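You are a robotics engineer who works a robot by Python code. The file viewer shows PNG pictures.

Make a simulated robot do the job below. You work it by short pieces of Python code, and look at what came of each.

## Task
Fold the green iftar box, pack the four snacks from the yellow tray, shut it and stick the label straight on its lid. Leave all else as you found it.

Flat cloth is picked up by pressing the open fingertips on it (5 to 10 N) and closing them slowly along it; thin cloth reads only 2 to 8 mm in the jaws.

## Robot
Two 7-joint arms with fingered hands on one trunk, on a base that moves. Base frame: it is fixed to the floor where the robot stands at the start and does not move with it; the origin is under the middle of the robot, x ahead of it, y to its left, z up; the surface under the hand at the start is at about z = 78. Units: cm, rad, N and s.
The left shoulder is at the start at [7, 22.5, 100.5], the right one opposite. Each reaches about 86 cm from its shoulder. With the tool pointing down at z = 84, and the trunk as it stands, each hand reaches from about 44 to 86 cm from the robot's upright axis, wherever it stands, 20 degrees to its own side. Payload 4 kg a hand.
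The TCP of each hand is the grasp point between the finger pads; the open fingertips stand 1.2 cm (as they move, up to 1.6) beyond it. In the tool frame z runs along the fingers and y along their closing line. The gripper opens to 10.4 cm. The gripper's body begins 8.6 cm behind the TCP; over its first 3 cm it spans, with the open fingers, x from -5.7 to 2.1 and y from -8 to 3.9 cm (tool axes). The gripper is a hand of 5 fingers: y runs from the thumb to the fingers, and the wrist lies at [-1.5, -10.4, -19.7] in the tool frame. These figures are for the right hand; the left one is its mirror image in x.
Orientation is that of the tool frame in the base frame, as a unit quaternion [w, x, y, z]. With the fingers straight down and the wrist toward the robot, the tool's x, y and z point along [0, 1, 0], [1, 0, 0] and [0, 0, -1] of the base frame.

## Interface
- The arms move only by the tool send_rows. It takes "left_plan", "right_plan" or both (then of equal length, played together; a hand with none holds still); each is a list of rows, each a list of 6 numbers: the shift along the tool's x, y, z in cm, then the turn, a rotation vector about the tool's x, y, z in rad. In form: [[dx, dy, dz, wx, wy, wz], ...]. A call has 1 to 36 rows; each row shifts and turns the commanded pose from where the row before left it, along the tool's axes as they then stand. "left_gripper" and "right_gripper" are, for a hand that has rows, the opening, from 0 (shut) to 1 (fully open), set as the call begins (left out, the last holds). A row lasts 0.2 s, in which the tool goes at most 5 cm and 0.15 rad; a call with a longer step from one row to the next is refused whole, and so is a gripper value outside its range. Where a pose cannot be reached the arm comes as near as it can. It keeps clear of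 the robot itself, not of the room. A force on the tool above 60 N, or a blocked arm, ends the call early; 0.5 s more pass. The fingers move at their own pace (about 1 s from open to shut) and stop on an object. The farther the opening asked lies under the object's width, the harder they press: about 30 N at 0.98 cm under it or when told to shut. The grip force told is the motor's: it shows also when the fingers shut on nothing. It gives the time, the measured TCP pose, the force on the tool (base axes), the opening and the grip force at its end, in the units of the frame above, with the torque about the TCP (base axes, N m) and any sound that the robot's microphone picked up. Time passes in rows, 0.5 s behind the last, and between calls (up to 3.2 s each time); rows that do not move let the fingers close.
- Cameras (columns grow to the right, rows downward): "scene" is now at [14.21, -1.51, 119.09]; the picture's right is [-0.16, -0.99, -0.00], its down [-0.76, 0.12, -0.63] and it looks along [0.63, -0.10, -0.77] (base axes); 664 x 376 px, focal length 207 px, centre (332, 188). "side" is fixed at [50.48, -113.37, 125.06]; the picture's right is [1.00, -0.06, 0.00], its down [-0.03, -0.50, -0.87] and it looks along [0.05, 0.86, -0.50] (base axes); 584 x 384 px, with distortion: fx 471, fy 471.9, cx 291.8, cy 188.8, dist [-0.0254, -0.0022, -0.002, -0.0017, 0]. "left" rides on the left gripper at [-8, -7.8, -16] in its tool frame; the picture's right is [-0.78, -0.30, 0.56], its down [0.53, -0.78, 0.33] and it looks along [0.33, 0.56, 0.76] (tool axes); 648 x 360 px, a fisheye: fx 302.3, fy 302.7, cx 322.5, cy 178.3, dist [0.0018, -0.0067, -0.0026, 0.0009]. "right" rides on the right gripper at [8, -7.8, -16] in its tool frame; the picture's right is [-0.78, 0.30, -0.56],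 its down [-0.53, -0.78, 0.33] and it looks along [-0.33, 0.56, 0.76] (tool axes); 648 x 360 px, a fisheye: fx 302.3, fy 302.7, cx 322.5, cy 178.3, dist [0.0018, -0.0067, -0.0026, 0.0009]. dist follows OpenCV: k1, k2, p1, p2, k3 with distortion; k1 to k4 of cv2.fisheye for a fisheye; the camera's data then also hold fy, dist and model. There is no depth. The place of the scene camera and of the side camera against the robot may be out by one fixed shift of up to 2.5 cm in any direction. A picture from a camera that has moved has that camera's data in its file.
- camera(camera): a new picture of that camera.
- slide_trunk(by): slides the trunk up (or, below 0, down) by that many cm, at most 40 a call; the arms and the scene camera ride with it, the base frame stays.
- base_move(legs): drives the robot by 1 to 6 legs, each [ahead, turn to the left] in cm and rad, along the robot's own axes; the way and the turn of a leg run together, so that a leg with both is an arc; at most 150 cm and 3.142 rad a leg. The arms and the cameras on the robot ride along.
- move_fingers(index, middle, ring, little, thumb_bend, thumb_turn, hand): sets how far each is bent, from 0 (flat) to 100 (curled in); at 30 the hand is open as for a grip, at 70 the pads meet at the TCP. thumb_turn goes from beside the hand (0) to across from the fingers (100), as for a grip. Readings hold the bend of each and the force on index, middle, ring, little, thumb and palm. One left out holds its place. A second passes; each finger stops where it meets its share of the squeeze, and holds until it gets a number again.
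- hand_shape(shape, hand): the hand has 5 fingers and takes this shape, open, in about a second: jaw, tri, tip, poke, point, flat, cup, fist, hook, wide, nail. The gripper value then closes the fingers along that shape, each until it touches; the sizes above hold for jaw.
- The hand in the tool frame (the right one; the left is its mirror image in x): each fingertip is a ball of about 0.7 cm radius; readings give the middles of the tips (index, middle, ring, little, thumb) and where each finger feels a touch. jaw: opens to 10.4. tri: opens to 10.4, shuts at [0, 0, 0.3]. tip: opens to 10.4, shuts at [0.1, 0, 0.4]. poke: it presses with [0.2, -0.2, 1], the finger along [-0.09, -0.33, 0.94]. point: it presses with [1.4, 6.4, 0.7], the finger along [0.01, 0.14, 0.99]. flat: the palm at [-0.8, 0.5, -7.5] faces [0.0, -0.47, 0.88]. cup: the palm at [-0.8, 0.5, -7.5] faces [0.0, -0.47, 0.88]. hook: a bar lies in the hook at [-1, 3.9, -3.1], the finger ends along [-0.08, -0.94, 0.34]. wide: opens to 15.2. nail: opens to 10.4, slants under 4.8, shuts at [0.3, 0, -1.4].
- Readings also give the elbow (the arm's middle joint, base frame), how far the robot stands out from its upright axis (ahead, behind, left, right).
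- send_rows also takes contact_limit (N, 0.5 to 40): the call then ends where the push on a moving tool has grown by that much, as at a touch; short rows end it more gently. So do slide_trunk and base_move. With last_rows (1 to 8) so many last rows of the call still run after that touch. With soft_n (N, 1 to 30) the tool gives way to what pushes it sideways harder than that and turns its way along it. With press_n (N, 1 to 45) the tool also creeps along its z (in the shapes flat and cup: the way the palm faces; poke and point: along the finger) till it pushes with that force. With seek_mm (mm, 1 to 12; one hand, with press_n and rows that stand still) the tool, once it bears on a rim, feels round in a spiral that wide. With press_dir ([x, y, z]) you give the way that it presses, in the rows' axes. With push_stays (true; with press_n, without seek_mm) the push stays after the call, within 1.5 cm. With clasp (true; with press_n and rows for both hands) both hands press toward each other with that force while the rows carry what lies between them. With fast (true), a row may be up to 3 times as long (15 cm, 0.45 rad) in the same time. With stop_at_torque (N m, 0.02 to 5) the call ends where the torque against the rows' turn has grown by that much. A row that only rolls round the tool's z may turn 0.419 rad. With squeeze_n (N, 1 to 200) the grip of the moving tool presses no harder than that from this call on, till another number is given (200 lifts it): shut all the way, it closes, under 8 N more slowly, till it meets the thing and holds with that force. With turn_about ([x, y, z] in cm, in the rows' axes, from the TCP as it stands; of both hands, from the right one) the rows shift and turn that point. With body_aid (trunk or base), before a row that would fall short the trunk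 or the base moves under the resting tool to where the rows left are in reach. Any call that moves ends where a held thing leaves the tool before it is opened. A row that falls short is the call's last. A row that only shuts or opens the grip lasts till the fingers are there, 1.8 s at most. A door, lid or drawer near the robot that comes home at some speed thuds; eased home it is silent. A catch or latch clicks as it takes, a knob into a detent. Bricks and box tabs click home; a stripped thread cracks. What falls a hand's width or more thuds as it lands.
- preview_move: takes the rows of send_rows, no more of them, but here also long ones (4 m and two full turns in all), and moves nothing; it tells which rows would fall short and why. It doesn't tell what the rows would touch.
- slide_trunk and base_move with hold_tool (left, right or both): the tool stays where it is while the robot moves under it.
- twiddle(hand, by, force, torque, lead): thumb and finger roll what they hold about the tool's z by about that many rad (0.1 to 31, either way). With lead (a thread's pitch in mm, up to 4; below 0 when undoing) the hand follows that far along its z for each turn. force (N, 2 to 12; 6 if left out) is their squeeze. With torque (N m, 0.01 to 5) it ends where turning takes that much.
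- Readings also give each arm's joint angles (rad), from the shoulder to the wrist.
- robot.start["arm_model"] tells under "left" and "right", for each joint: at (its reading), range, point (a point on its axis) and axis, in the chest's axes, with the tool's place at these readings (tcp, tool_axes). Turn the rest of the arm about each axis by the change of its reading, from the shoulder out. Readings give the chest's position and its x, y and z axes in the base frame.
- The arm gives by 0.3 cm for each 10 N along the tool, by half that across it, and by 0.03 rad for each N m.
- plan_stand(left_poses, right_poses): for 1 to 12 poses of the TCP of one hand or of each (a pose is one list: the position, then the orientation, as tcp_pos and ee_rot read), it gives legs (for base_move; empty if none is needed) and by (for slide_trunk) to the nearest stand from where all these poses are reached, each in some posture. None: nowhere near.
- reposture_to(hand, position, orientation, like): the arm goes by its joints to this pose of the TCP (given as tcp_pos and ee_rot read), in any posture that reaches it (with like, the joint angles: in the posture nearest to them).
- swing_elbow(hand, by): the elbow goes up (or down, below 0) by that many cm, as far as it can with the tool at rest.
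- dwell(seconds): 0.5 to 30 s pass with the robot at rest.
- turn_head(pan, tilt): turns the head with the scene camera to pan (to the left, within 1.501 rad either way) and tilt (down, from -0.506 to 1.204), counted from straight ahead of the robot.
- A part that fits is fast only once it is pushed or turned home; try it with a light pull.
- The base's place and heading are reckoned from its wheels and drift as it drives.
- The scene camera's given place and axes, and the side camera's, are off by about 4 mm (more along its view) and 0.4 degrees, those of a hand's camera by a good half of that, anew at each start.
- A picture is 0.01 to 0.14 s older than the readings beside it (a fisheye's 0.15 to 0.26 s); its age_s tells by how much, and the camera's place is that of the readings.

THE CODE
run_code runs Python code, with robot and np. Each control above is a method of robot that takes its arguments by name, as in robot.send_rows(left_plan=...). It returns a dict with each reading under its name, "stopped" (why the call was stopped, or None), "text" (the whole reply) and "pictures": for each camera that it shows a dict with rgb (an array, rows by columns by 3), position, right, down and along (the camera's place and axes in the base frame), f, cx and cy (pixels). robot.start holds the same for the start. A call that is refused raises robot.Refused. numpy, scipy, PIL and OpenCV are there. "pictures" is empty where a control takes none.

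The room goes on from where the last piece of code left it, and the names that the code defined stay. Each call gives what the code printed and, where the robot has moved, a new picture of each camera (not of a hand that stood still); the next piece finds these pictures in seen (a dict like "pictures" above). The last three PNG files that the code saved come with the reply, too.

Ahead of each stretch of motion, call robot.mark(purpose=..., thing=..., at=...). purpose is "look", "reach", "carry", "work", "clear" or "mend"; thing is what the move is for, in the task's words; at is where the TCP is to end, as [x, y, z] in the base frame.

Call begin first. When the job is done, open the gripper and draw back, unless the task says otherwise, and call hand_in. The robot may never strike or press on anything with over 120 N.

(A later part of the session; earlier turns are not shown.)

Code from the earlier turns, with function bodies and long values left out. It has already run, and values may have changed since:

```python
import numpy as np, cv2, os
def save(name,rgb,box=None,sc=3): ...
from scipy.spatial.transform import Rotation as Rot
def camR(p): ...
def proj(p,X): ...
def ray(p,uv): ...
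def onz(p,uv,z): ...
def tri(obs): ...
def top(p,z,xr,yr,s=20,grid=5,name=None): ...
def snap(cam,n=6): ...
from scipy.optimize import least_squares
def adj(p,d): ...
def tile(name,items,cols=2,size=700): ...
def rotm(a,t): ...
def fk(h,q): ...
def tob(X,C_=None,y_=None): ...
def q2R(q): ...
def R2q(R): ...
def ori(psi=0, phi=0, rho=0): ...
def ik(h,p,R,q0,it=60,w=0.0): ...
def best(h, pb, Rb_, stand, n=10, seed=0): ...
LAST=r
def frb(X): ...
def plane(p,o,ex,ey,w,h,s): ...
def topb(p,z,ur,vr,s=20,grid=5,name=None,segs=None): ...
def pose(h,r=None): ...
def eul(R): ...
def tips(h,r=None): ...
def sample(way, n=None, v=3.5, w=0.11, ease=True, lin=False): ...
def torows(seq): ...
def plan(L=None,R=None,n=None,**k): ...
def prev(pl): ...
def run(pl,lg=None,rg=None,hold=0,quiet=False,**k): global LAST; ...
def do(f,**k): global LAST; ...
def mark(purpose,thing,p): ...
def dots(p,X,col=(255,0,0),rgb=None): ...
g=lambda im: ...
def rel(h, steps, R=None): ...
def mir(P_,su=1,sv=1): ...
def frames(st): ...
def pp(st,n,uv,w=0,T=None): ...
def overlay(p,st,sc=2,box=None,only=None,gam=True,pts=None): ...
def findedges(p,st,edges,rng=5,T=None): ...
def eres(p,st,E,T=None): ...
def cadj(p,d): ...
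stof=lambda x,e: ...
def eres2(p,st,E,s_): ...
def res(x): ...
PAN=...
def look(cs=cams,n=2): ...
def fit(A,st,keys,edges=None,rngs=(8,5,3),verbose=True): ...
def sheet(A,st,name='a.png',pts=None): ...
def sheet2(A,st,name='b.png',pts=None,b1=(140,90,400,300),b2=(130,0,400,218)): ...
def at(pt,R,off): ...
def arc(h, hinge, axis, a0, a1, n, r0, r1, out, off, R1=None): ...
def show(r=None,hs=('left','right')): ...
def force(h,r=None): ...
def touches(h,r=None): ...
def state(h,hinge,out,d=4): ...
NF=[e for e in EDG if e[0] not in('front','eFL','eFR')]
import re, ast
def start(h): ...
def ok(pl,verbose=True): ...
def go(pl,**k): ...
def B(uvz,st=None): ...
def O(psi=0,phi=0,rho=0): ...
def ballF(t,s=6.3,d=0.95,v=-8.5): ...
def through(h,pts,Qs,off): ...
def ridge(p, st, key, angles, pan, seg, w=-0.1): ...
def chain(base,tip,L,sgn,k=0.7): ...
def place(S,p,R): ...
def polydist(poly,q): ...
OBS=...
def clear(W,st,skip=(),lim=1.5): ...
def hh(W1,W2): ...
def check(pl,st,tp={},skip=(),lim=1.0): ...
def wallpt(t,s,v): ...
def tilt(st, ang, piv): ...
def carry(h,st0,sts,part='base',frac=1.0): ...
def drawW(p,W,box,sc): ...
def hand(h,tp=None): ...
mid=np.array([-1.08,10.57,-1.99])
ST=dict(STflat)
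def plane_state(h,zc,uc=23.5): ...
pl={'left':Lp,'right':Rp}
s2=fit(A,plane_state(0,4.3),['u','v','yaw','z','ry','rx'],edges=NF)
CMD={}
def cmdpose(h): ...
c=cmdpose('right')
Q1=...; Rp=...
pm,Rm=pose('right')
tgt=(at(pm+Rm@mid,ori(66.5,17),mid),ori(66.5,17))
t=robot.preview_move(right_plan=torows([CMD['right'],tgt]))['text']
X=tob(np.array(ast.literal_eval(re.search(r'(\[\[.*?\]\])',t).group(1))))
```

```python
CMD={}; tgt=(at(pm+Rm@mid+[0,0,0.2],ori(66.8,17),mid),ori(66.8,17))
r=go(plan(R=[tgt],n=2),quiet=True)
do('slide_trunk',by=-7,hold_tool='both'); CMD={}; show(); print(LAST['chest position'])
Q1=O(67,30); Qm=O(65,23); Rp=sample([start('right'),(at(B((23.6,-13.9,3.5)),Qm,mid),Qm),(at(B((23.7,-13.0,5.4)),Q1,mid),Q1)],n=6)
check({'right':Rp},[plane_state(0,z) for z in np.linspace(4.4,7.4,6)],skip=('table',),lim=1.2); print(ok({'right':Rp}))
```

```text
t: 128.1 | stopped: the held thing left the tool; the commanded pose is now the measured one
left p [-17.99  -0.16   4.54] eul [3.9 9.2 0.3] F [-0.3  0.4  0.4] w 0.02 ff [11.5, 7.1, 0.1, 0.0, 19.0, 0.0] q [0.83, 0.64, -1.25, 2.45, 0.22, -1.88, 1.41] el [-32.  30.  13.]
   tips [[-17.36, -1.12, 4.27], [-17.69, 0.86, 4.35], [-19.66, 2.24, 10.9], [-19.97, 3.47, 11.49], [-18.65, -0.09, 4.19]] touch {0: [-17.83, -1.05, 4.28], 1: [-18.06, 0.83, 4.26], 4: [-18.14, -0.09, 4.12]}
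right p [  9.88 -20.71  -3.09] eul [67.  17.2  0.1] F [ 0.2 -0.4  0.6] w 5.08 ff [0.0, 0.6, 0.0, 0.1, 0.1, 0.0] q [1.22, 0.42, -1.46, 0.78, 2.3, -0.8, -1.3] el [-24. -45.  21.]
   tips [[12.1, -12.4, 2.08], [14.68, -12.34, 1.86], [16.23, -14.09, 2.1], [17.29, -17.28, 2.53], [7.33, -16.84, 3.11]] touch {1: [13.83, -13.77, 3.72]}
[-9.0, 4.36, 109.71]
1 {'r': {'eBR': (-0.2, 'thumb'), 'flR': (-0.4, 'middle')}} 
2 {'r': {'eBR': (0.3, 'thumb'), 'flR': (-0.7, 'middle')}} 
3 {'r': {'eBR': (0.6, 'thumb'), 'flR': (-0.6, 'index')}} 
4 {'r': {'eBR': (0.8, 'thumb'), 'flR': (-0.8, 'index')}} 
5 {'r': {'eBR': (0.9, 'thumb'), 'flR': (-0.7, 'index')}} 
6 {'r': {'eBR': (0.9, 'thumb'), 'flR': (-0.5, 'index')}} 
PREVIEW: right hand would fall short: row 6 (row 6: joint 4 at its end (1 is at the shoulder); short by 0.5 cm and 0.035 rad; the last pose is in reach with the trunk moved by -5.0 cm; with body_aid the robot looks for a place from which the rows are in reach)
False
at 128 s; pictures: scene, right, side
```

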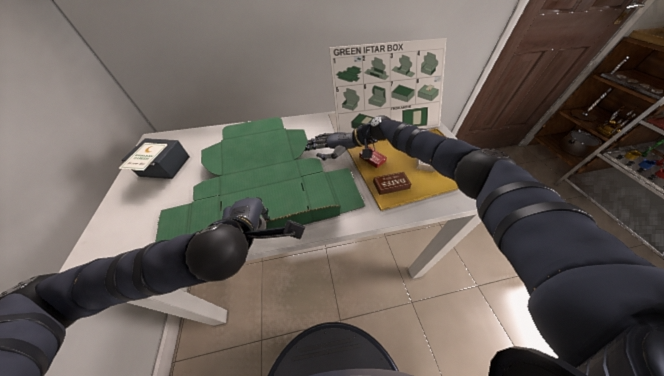

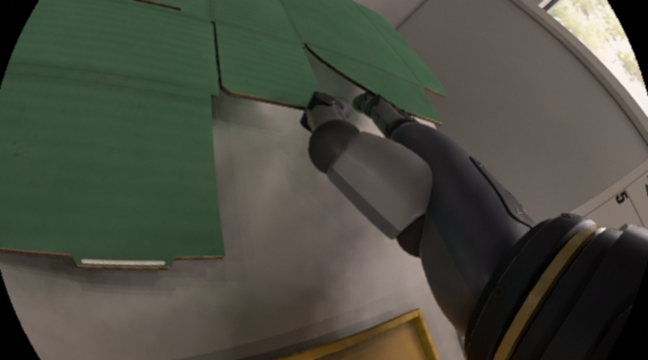

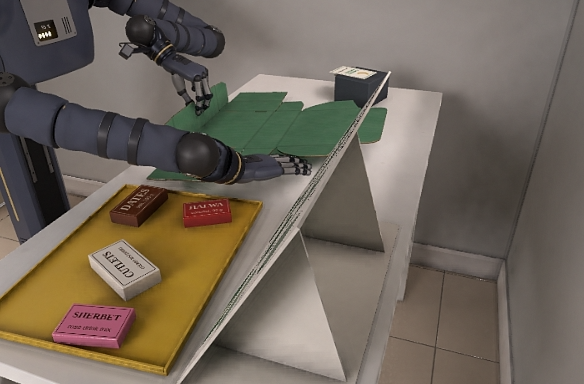

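```python
A=look(); s2=fit(A,dict(s2,yaw=6.8),['u','v','yaw','z','ry','rx','back','lid'],edges=NF); sheet(A,s2); sheet2(A,s2)
ST.update(yaw=s2['yaw'],u=s2['u']+0.06,v=s2['v'])
for psi,U in ((64,23.2),(62,23.2),(64,22.6)):
    Q1=O(psi,30); Qm=O(psi-1,23); Rp=sample([start('right'),(at(B((U,-14.0,3.4)),Qm,mid),Qm),(at(B((U,-13.0,5.4)),Q1,mid),Q1)],n=6)
    print(psi,U); check({'right':Rp},[plane_state(0,z) for z in np.linspace(4.4,7.4,6)],skip=('table',),lim=0.8); print(ok({'right':Rp}))
```

```text
{'u': -9.75, 'v': 0.61, 'yaw': 7.13, 'z': 0.98, 'ry': -6.25, 'rx': -0.49, 'back': -0.61, 'lid': 3.29} {'left': (21, 0.33), 'right': (1, 1.34), 'side': (29, 0.69), 'scene': (56, 0.37)}
64 23.2
1 {'r': {'eBR': (0.1, 'thumb'), 'flR': (-0.4, 'middle')}} 
2 {'r': {'eBR': (-0.1, 'thumb'), 'flR': (-0.5, 'middle')}} 
3 {'r': {'eBR': (-0.0, 'thumb'), 'flR': (-0.5, 'middle')}} 
4 {'r': {'eBR': (-0.0, 'thumb'), 'flR': (-0.7, 'index')}} 
5 {'r': {'eBR': (-0.0, 'thumb'), 'flR': (-0.8, 'index')}} 
6 {'r': {'eBR': (0.0, 'thumb'), 'flR': (-0.6, 'index')}} 
True
62 23.2
1 {'r': {'eBR': (-0.1, 'thumb'), 'flR': (-0.4, 'middle')}} 
2 {'r': {'eBR': (-0.3, 'thumb'), 'flR': (-0.6, 'middle')}} 
3 {'r': {'eBR': (-0.3, 'thumb'), 'flR': (-0.6, 'middle')}} 
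4 {'r': {'eBR': (-0.4, 'thumb'), 'flR': (-0.9, 'index')}} 
5 {'r': {'eBR': (-0.4, 'thumb'), 'flR': (-0.8, 'index')}} 
6 {'r': {'eBR': (-0.3, 'thumb'), 'flR': (-0.6, 'index')}} 
True
64 22.6
1 {'r': {'eBR': (-0.1, 'thumb'), 'flR': (-0.4, 'middle')}} 
2 {'r': {'eBR': (-0.4, 'thumb'), 'flR': (-0.3, 'middle')}} 
3 {'r': {'eBR': (-0.5, 'thumb'), 'flR': (-0.6, 'middle')}} 
4 {'r': {'eBR': (-0.6, 'thumb'), 'flR': (-0.6, 'index')}} 
5 {'r': {'eBR': (-0.5, 'thumb'), 'flR': (-0.7, 'index')}} 
6 {'r': {'eBR': (-0.4, 'thumb'), 'flR': (-0.7, 'index')}} 
True
at 128 s; pictures: scene, side, a.png, b.png
```

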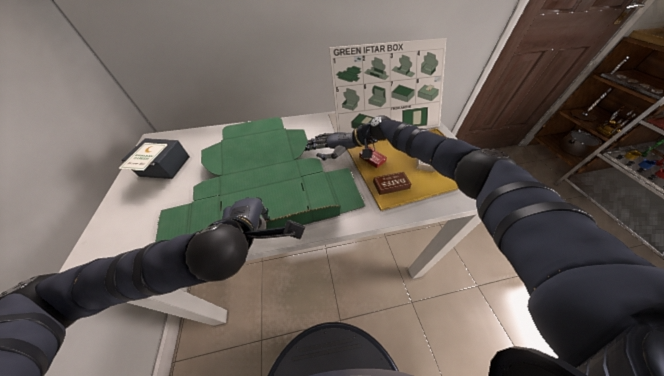

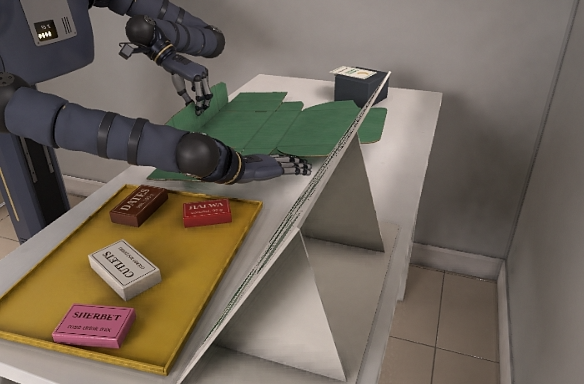

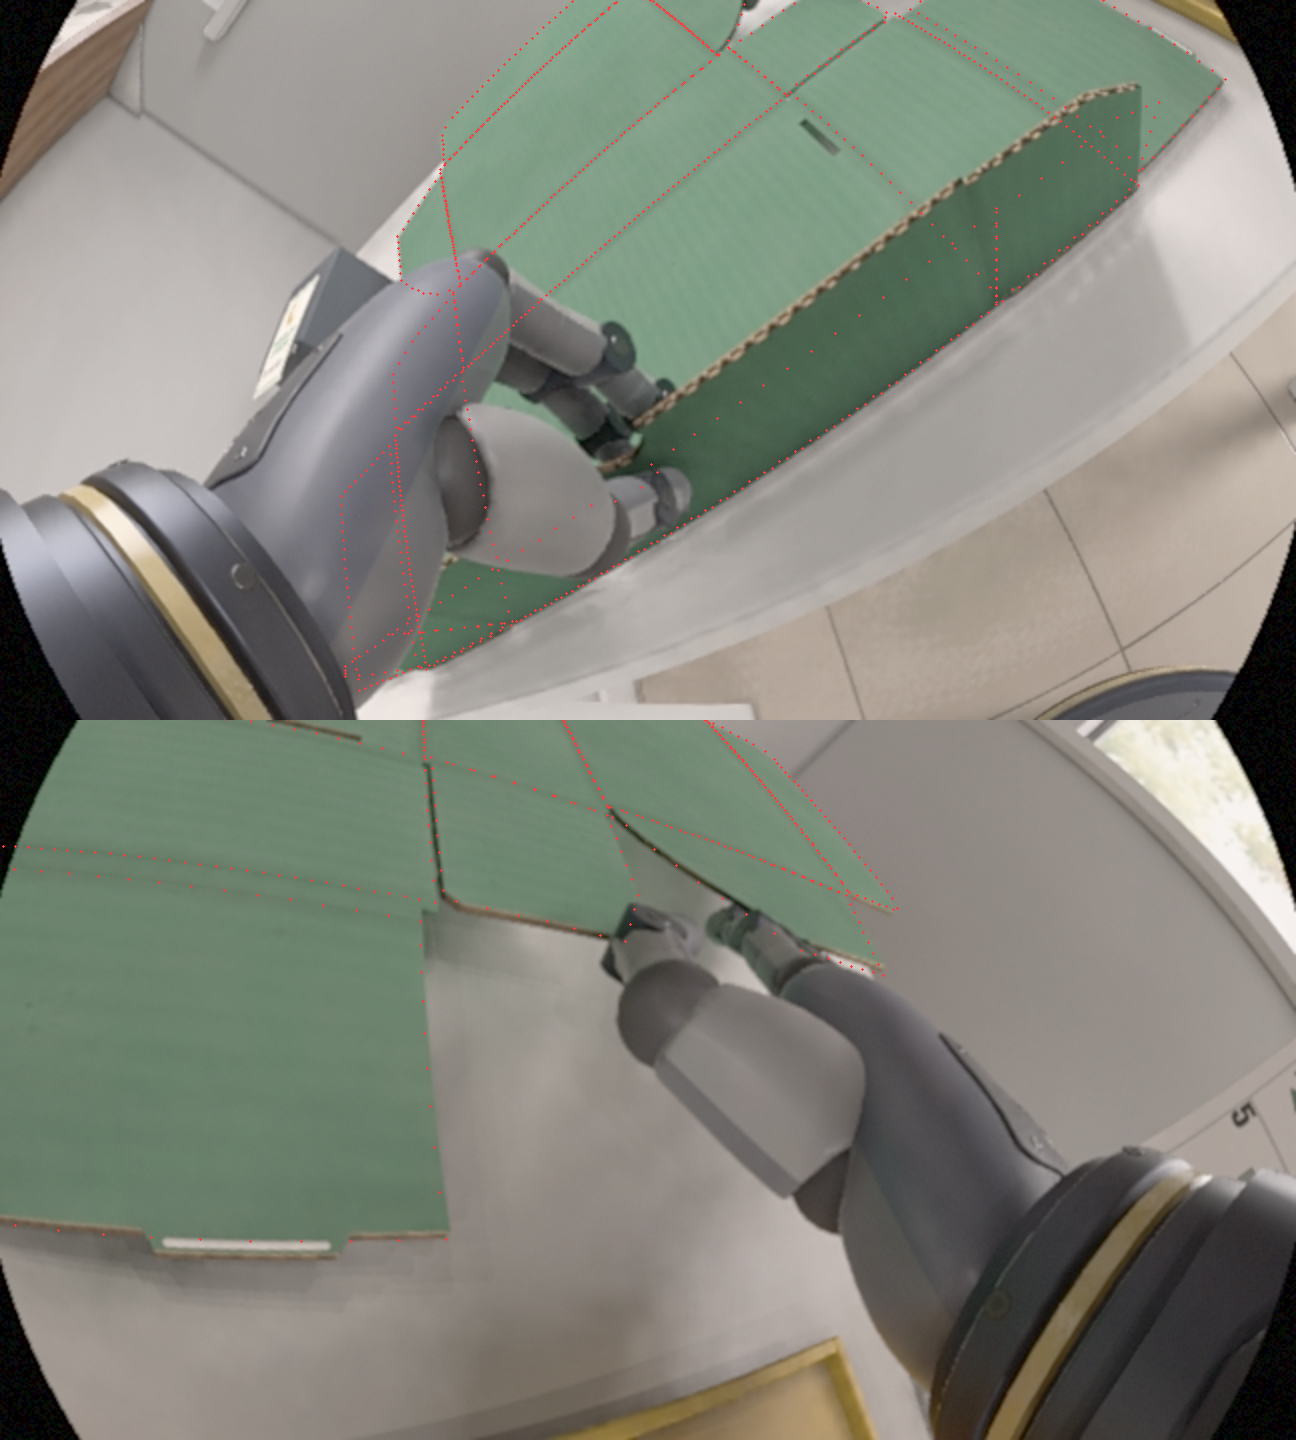

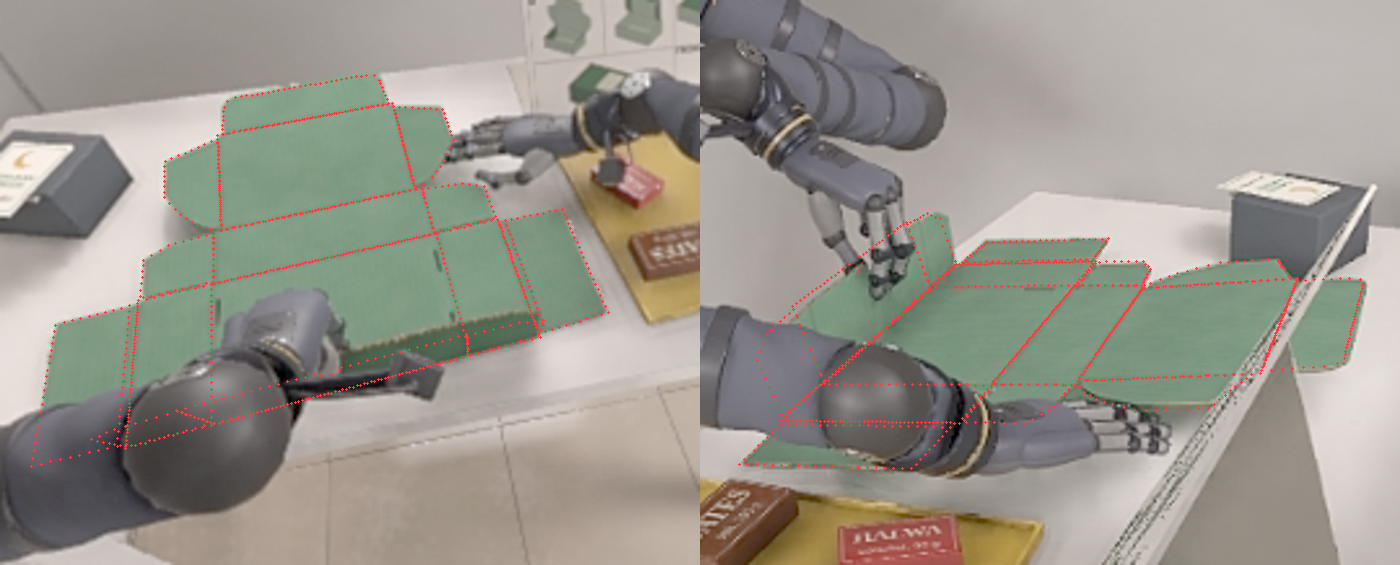

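```python
Q1=O(64,33); Qm=O(62,25); Rp=sample([start('right'),(at(B((23.6,-14.6,3.7)),Qm,mid),Qm),(at(B((23.6,-13.0,5.7)),Q1,mid),Q1)],n=6)
check({'right':Rp},[plane_state(0,z) for z in np.linspace(4.4,7.4,6)],skip=('table','flR'),lim=0.8)
r=go({'right':Rp}); 
A=look(); s2=fit(A,dict(s2,ry=-12,z=1.8,lid=0),['u','v','yaw','z','ry','rx','back','lid','flR'],edges=NF,rngs=(12,6,3)); sheet(A,s2); sheet2(A,s2)
```

```text
1 {'r': {'eBR': (0.3, 'thumb')}} 
2 {'r': {'eBR': (0.3, 'thumb')}} 
3 {'r': {'eBR': (0.5, 'thumb')}} 
4 {'r': {'eBR': (0.5, 'thumb')}} 
5 {'r': {'eBR': (0.4, 'thumb')}} 
6 {'r': {'eBR': (0.5, 'thumb')}} 
t: 130.0
right p [ 11.72 -16.58  -1.82] eul [71.2 33.1  0.1] F [ 1.  -1.4  0.4] w 4.94 ff [0.4, 0.3, 0.0, 0.0, 1.8, 0.0] q [1.14, 0.22, -1.19, 0.42, 2.47, -1.01, -1.68] el [-23. -39.  18.]
   tips [[12.78, -9.77, 5.48], [15.26, -9.62, 5.61], [17.02, -11.17, 5.51], [18.3, -14.29, 5.23], [8.26, -14.4, 4.97]] touch {0: [12.43, -10.51, 6.27], 4: [7.35, -14.99, 4.71]}
{'u': -10.76, 'v': 1.62, 'yaw': 10.13, 'z': 2.01, 'ry': -10.33, 'rx': -0.96, 'back': 3.81, 'lid': -0.76, 'flR': 8.22} {'left': (3, 2.46), 'right': (9, 0.42), 'side': (23, 0.66), 'scene': (53, 0.47)}
at 131 s; pictures: scene, right, side, a.png, b.png
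```

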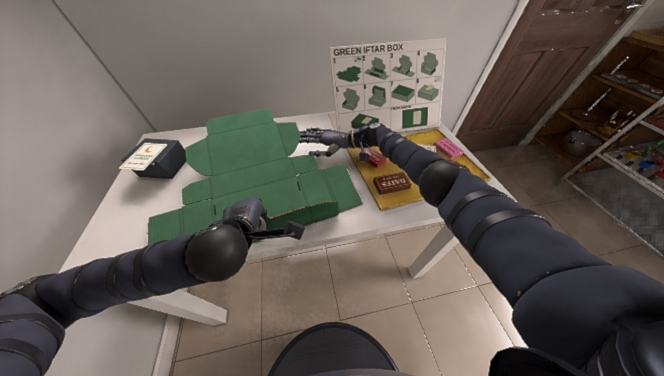

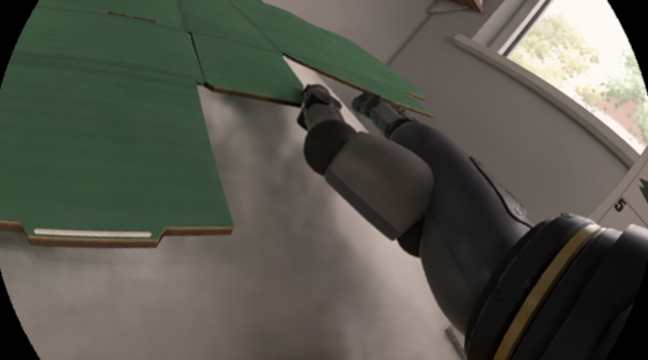

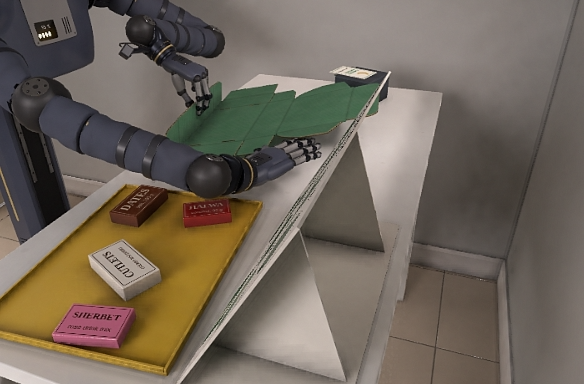

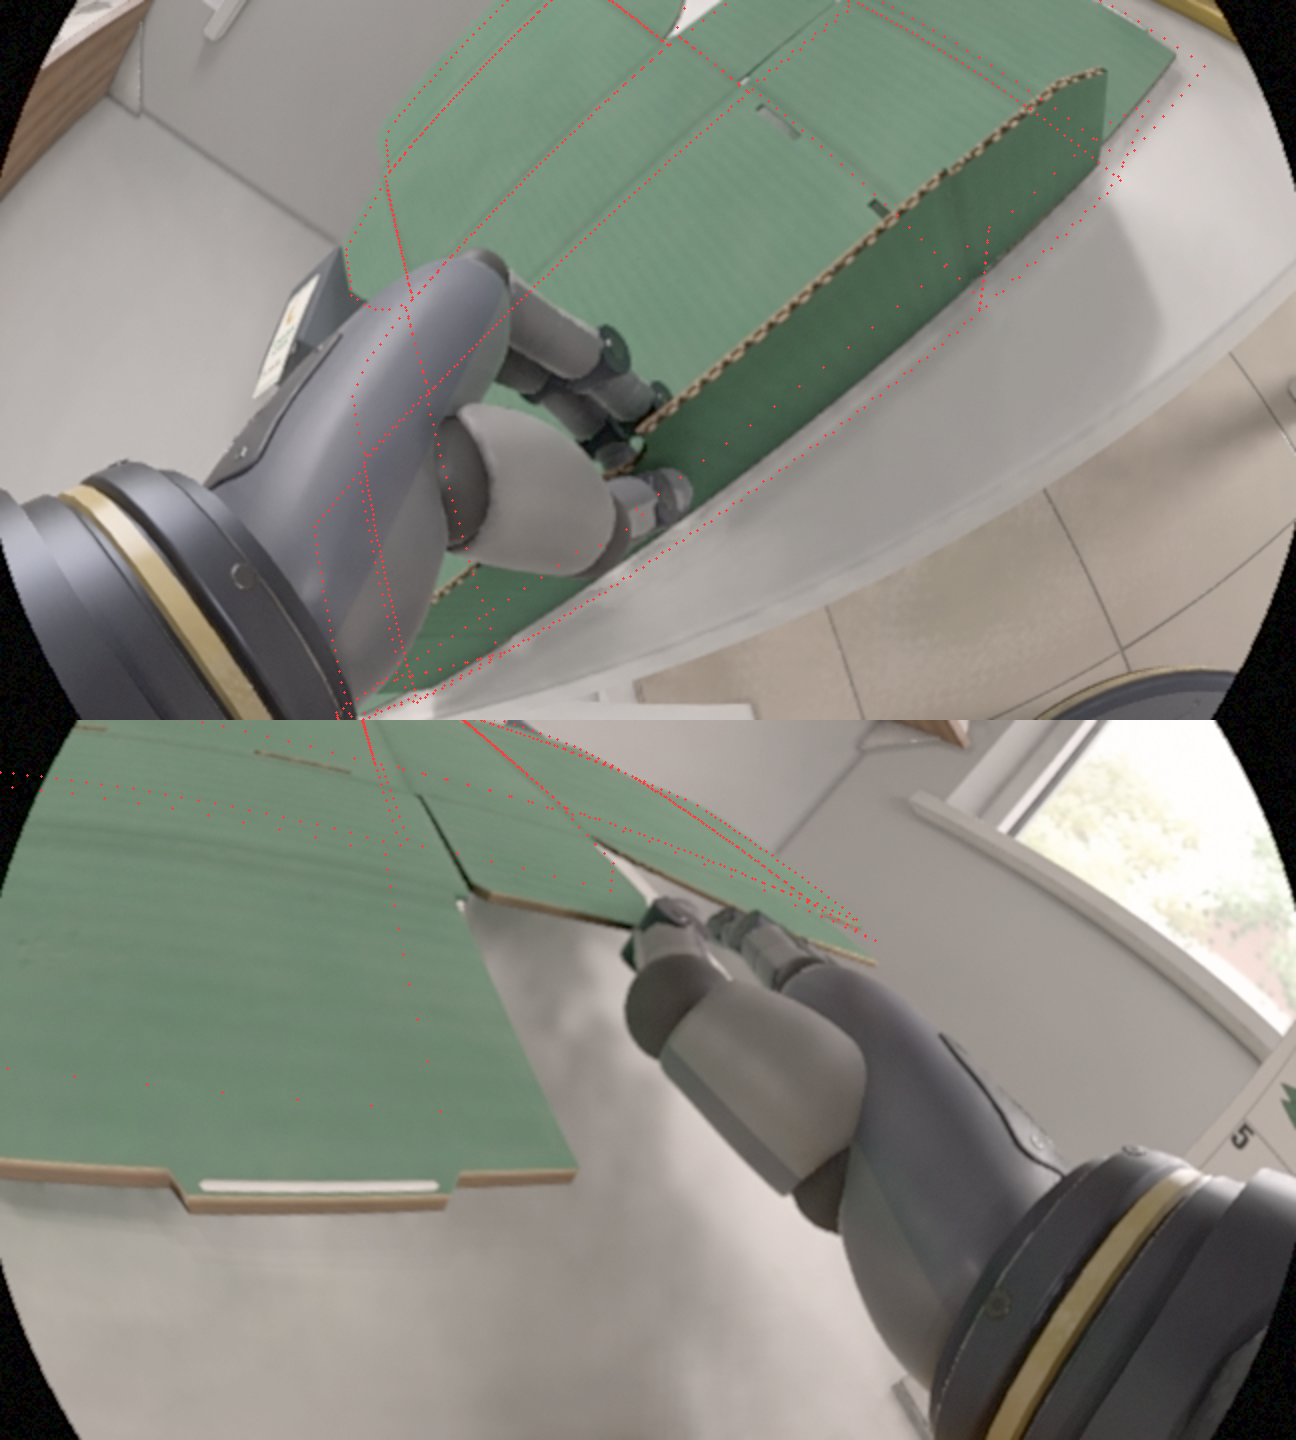

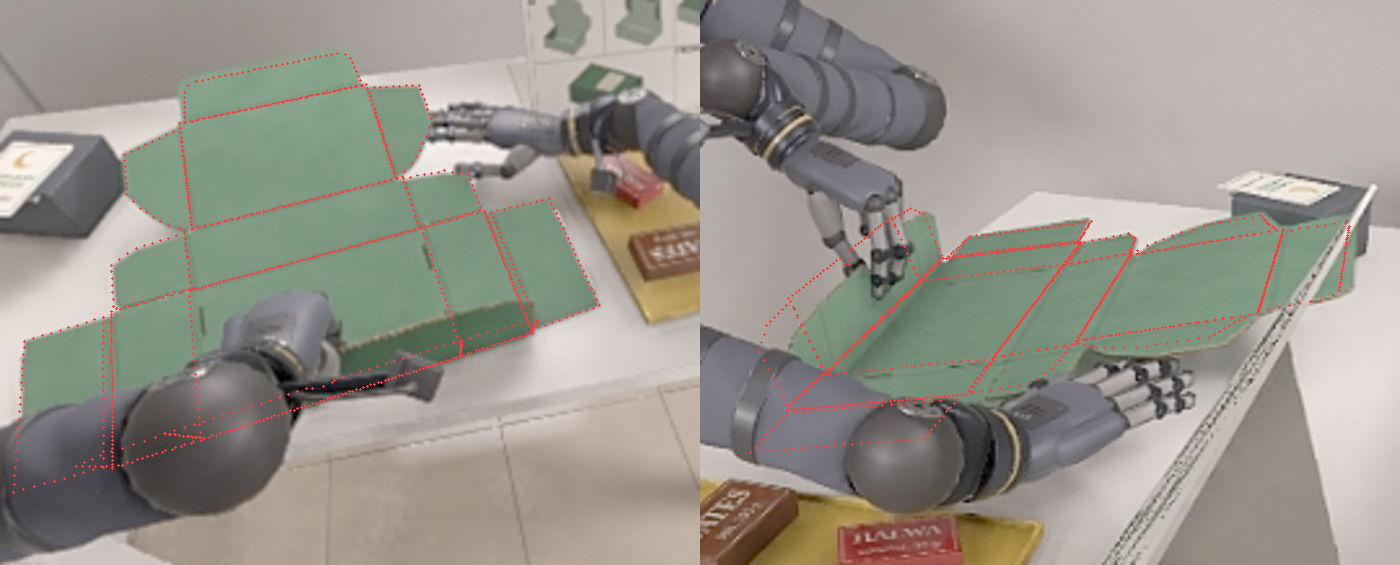

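```python
def fitpts(A,st,keys,obs,prior=None):
    # obs: (camera, panel, (u,v), pixel)
    v0=np.array([st.get(k,0.) for k in keys],float)
    def f(v):
        s_=dict(st,**dict(zip(keys,v))); T=frames(s_)
        return np.concatenate([proj(A[c],frb(pp(s_,n,q,T=T)))[0]-px for c,n,q,px in obs]+[(v-v0)/40])
    so=least_squares(f,v0,loss='soft_l1'); s_=dict(st,**dict(zip(keys,so.x))); print({k:round(float(s_[k]),2) for k in keys},'rms',np.sqrt(np.mean(so.fun**2)).round(2)); return s_
ob=[('left','inR',(-7.28,-27.45),(1175/2,55/2)),('left','base',(4.17,-11.7),(778/2,120/2)),('left','base',(8,-12.15),(745/2,82/2)),('left','lid',(15.3,-11.3),(672/2,36/2)),
    ('right','inR',(7.28,-27.45),(577/2,(1168-720)/2)),('right','outR',(7.96,-19.66),(467/2,(897-720)/2)),('right','base',(8,-12.15),(420/2,(796-720)/2)),('right','lid',(15.3,-11.3),(595/2,(840-720)/2)),
    ('scene','inR',(7.28,-27.45),(140+553/2.692,90+198/2.692)),('scene','inR',(-7.28,-27.45),(140+598/2.692,90+305/2.692)),('scene','inL',(7.28,27.45),(140+24/2.692,90+340/2.692)),('scene','flL',(27.7,17.55),(140+124/2.692,90+157/2.692)),('scene','flR',(27.7,-17.55),(140+420/2.692,90+86/2.692)),
    ('side','inL',(7.28,27.45),(130+388/2.593,220/2.593)),('side','flL',(27.7,17.55),(130+565/2.593,214/2.593))]
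s2=fitpts(A,dict(s2,back=0,lid=0,flR=3),['u','v','yaw','z','ry','rx'],ob)
s2=fit(A,s2,['u','v','yaw','z','ry','rx','back','flR'],edges=NF,rngs=(4,3)); s2['front']=100; sheet(A,s2); sheet2(A,s2)
R_,t_=frames(s2)['flR']; print('tips in flap coords',((tips('right')-t_)@R_).round(1)); print(pp(s2,'base',[(-7.96,12),(-7.96,-12),(7.96,12),(7.96,-12)]).round(2))
```

```text
{'u': -9.36, 'v': 1.37, 'yaw': 11.71, 'z': 1.67, 'ry': -12.37, 'rx': -0.35} rms 2.07
{'u': -10.09, 'v': 1.49, 'yaw': 11.49, 'z': 2.1, 'ry': -8.82, 'rx': -0.78, 'back': 4.98, 'flR': 1.88} {'left': (9, 0.7), 'right': (11, 0.24), 'side': (25, 0.75), 'scene': (45, 1.09)}
tips in flap coords [[ 20.4 -15.6  -1.1]
 [ 22.8 -15.9  -1.6]
 [ 24.2 -17.8  -2.1]
 [ 24.7 -21.1  -2.7]
 [ 15.1 -19.3  -0.5]]
[[-20.19  11.66   0.67]
 [-15.41 -11.85   0.99]
 [ -4.78  14.83   3.11]
 [  0.    -8.69   3.43]]
at 131 s; pictures: a.png, b.png
```

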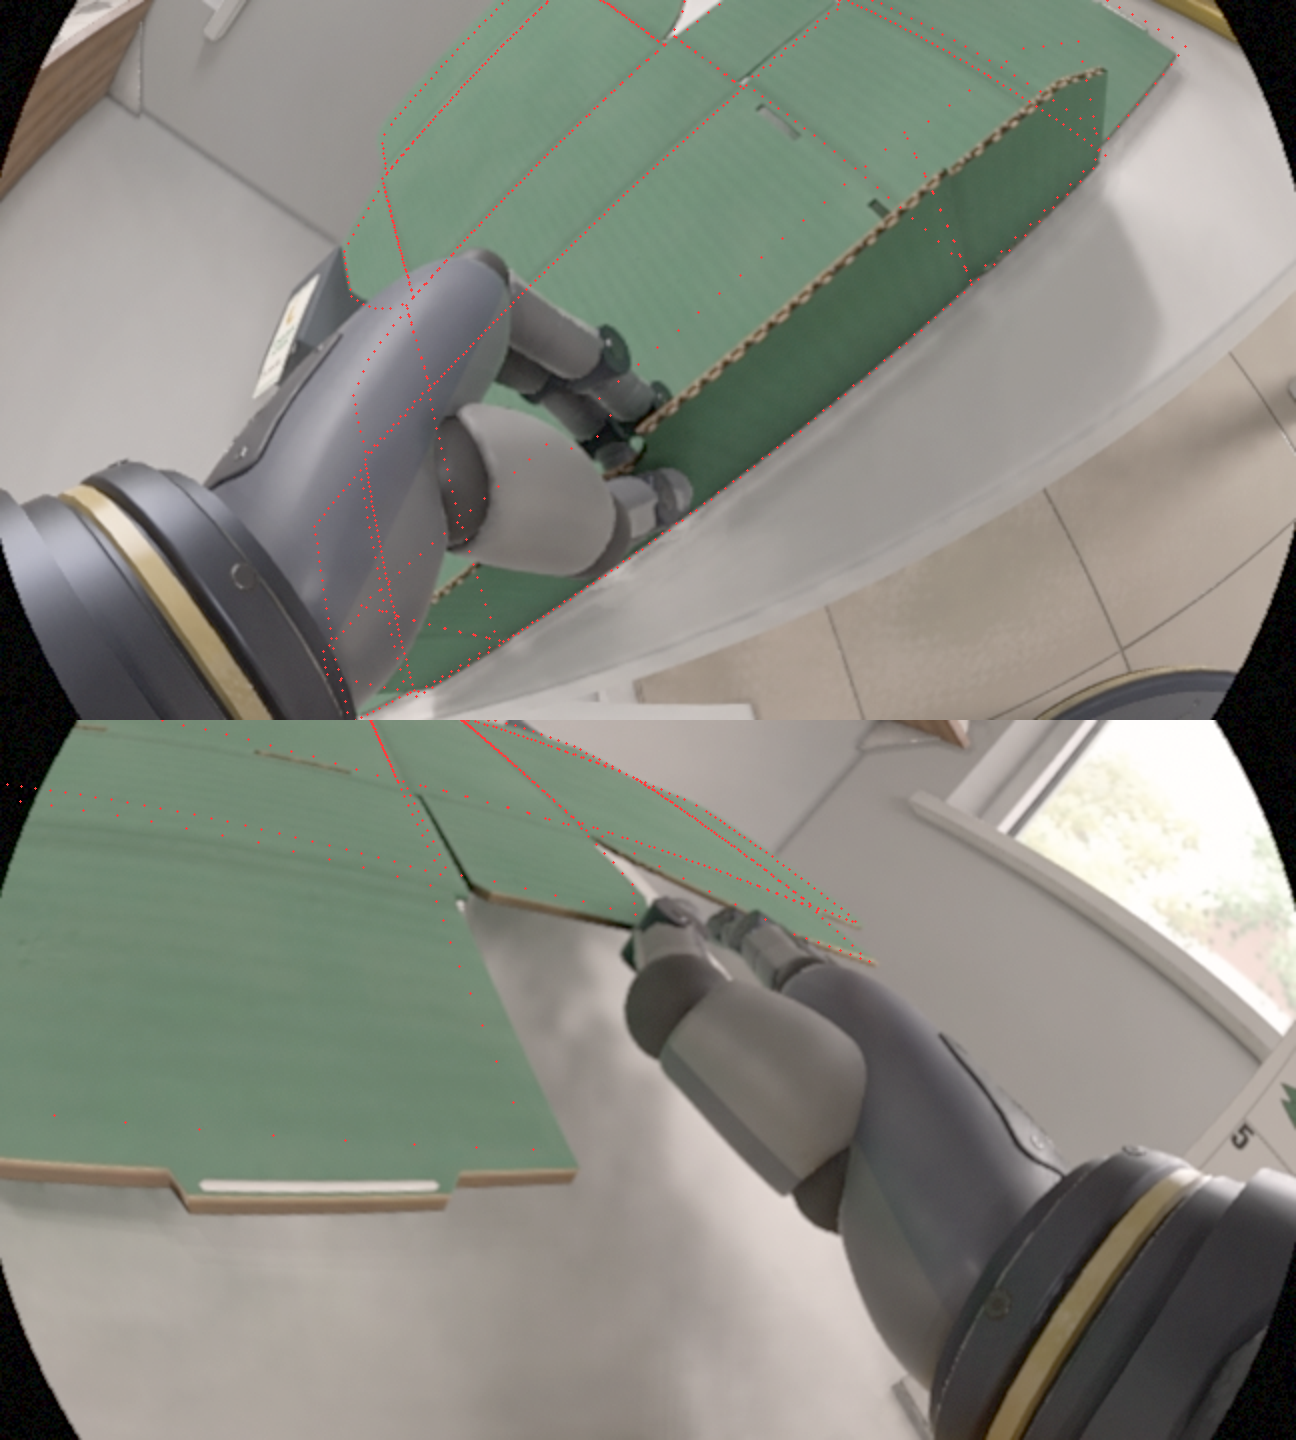

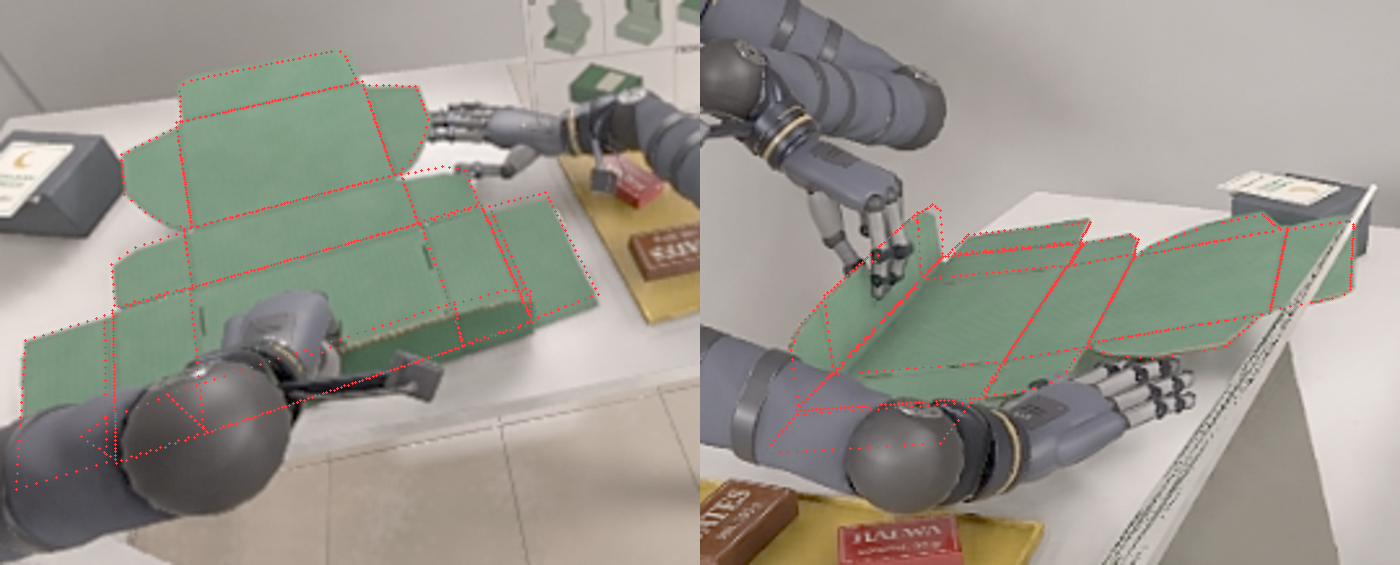

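```python
import inspect
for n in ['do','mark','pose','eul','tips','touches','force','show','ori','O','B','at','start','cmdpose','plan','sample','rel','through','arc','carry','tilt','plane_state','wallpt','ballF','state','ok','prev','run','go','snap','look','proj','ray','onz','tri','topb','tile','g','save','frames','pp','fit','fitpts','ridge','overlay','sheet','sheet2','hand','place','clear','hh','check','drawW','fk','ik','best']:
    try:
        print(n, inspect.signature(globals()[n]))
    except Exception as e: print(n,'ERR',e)
print(ST); print(s2); print(PAN)
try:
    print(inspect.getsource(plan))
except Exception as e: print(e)
show()
A=look()
sheet(A,s2)
```

```text
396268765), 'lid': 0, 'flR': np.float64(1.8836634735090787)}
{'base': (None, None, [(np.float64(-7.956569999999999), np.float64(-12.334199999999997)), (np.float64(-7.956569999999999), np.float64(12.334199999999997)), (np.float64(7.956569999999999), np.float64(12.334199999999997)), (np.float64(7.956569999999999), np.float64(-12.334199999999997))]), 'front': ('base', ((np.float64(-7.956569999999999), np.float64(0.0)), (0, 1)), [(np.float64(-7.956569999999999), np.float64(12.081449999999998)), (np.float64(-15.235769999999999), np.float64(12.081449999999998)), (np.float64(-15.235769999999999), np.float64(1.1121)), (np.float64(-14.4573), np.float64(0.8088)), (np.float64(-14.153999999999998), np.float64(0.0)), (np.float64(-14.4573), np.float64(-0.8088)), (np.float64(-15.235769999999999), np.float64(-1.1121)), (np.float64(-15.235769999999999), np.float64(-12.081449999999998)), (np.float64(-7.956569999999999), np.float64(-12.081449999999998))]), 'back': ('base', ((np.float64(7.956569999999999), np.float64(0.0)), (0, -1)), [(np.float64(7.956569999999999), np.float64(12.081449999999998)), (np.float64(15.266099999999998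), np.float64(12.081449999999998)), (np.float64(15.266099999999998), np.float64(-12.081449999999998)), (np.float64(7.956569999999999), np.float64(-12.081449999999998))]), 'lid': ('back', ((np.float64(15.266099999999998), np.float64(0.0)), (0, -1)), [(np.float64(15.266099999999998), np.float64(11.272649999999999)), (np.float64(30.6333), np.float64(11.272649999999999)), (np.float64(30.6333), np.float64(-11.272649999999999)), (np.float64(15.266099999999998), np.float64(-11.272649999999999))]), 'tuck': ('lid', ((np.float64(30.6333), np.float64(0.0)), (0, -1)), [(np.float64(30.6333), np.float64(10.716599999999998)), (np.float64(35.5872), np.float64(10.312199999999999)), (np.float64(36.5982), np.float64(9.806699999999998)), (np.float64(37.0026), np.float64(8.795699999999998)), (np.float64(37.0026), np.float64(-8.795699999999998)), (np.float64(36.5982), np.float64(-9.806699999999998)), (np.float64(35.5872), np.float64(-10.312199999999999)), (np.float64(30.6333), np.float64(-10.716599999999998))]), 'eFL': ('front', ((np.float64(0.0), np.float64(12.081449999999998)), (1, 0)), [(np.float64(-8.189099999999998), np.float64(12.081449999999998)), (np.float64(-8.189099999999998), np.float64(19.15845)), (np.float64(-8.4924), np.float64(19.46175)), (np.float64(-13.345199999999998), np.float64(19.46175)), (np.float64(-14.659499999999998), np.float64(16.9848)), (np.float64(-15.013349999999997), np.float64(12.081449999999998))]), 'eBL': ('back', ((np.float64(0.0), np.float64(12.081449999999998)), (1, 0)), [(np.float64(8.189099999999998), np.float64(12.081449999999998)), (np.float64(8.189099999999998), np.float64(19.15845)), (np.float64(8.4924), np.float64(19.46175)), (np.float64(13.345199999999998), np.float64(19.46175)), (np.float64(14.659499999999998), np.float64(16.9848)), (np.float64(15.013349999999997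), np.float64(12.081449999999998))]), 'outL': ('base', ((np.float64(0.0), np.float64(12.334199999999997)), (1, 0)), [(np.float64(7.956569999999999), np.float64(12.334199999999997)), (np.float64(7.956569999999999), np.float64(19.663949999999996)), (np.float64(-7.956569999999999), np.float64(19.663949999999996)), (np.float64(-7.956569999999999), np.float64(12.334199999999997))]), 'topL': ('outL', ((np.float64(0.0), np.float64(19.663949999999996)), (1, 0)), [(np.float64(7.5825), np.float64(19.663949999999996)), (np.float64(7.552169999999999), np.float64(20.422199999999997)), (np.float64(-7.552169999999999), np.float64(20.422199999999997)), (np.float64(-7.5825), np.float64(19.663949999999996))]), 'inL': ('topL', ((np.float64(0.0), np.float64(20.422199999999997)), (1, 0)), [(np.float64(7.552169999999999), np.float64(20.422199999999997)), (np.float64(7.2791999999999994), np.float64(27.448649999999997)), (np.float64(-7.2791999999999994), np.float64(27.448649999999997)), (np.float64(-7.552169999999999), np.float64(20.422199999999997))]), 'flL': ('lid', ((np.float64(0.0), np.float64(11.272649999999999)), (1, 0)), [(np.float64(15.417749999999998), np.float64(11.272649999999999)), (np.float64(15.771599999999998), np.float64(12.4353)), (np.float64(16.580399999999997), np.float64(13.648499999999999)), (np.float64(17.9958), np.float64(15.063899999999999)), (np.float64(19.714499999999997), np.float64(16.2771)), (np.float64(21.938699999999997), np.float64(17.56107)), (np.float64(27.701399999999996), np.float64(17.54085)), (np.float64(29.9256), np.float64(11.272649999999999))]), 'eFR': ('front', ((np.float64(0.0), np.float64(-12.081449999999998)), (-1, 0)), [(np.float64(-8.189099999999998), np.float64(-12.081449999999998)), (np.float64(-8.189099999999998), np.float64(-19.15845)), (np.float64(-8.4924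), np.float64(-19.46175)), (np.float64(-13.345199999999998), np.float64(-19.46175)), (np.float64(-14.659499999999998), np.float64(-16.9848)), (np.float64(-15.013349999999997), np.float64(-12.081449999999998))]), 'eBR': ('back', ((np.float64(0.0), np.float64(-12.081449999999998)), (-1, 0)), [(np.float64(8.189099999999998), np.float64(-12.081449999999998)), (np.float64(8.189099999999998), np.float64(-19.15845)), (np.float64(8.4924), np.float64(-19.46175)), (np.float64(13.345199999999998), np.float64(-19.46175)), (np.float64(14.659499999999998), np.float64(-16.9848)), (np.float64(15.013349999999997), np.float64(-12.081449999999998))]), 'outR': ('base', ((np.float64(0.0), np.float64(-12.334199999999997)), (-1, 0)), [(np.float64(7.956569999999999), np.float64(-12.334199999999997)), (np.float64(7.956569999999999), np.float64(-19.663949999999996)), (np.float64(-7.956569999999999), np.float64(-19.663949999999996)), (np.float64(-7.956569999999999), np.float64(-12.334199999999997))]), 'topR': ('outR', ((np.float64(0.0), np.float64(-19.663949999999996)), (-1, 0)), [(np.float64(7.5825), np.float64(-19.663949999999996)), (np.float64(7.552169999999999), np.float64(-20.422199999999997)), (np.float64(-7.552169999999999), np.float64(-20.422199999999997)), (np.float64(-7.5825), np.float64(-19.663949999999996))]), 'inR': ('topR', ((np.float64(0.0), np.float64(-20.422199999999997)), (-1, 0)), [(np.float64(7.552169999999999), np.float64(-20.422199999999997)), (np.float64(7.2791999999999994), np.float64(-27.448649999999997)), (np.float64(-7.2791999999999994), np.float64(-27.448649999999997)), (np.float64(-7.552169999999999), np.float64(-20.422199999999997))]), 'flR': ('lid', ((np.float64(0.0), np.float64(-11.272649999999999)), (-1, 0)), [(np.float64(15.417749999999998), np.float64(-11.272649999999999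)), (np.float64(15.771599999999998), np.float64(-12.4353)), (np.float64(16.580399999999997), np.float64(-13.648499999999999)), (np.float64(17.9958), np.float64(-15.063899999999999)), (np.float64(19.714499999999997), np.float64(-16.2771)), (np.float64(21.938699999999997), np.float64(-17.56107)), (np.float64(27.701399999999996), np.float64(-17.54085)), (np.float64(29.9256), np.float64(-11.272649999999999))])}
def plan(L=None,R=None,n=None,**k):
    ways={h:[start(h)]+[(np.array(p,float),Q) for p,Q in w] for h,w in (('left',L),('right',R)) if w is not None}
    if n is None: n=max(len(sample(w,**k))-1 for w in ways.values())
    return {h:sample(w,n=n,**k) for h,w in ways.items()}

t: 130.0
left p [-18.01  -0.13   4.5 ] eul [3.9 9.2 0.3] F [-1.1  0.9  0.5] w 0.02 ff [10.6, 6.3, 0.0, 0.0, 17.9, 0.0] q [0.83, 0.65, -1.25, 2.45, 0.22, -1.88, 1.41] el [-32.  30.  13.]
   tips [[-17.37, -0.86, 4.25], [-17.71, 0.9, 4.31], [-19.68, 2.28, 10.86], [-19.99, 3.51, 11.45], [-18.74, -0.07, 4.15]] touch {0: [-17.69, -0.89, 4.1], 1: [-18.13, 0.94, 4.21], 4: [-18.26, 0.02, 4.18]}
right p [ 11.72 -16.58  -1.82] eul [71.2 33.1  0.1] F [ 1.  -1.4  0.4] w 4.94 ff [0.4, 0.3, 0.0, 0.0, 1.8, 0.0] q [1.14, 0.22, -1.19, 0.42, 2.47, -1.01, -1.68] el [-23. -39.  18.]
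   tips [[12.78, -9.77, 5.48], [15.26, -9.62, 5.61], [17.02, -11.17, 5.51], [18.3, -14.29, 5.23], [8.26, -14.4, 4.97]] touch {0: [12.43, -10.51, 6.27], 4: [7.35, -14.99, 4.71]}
at 131 s; pictures: a.png
```

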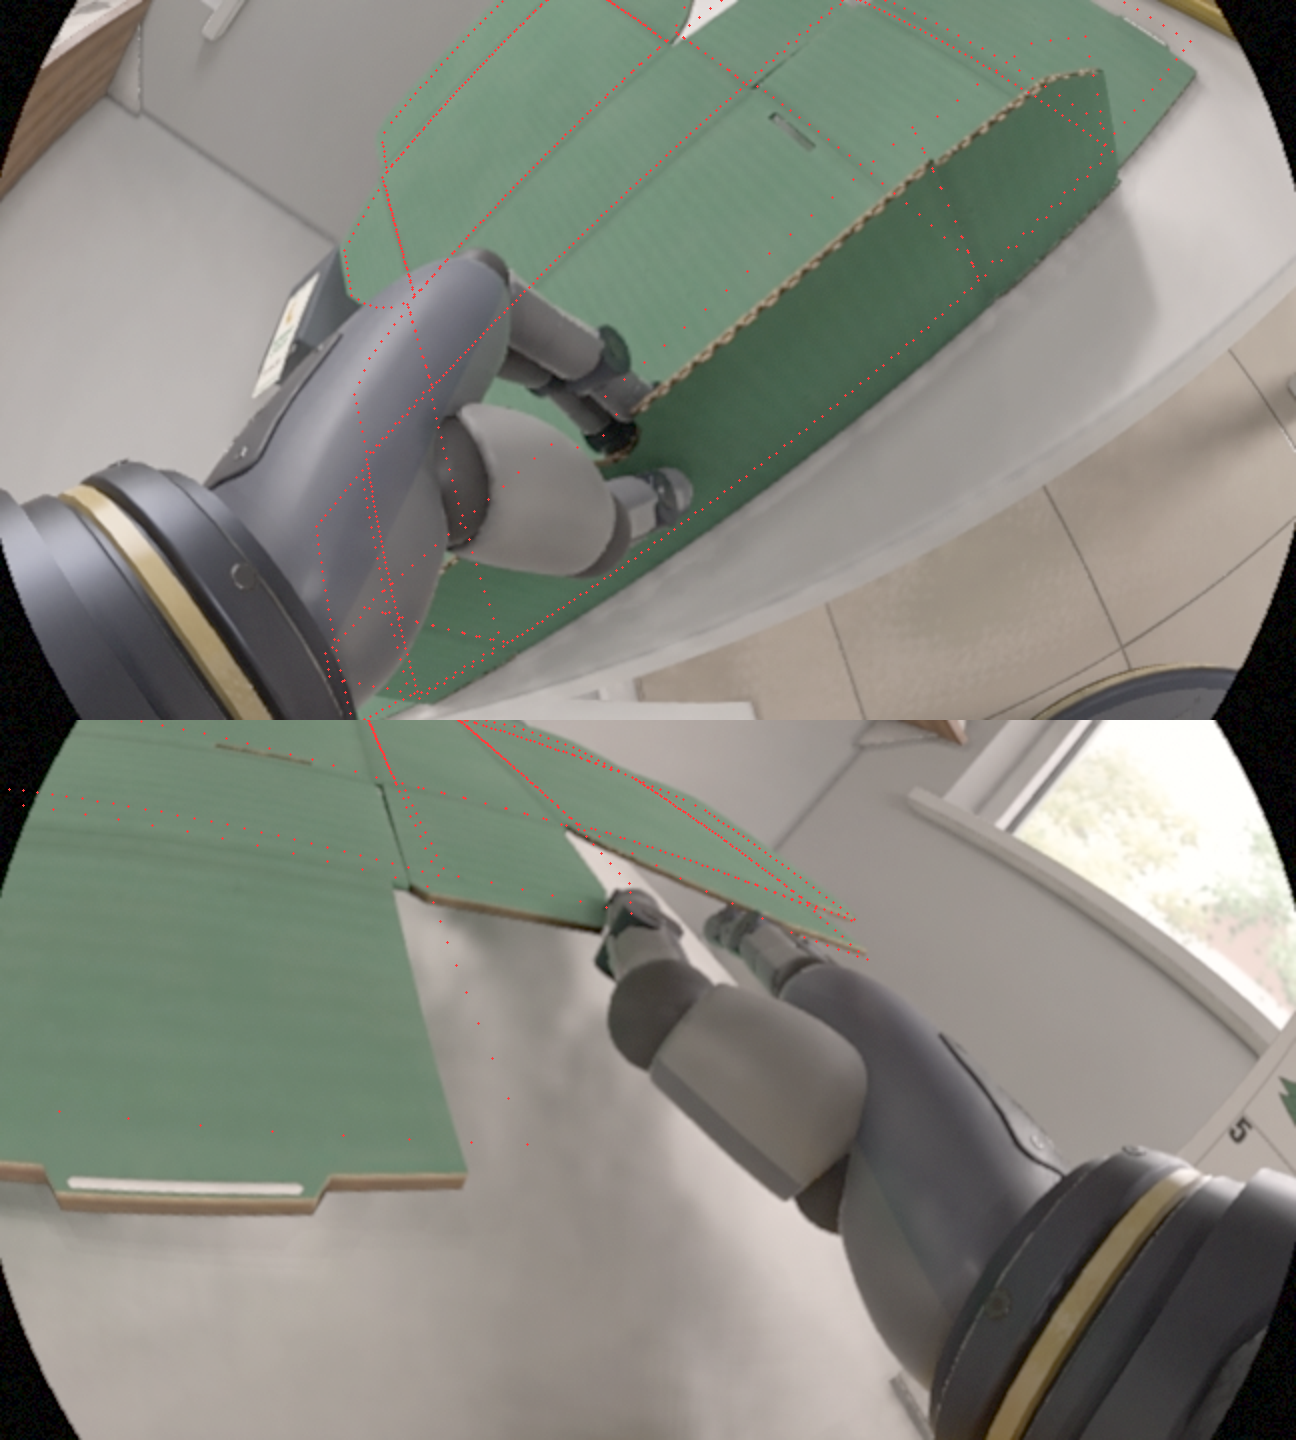

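```python
print(ST,s2,OBS)
sheet2(A,s2)
```

```text
{'u': np.float64(-9.690843845667793), 'v': np.float64(0.607742762491921), 'yaw': np.float64(7.134993736656915), 'front': 80} {'u': np.float64(-10.093524940906317), 'v': np.float64(1.486999348553236), 'yaw': np.float64(11.490436462719327), 'front': 100, 'ry': np.float64(-8.8154027042121), 'z': np.float64(2.1010795763090426), 'rx': np.float64(-0.775175338840876), 'back': np.float64(4.97643396268765), 'lid': 0, 'flR': np.float64(1.8836634735090787)} {'disp': ([(7.0, 31.2), (17.6, 28.4), (21, 40.5), (10.4, 43.3)], 7.6), 'label': ([(3.5, 34), (9, 32.5), (11, 41), (5.5, 42.5)], 7.6), 'tray': ([(11.6, -27.8), (-15.8, -31.2), (-10.5, -68), (17, -64)], 1.3), 'halwa': ([(9, -33), (0, -31.5), (-2, -40), (7, -41)], 3.3), 'dates': ([(-5, -32), (-13, -32), (-13, -45), (-5, -45)], 3.8), 'table': ([(-24, 46), (-20, -70), (41, -68), (35, 48)], -0.3)}
at 131 s; pictures: b.png
```

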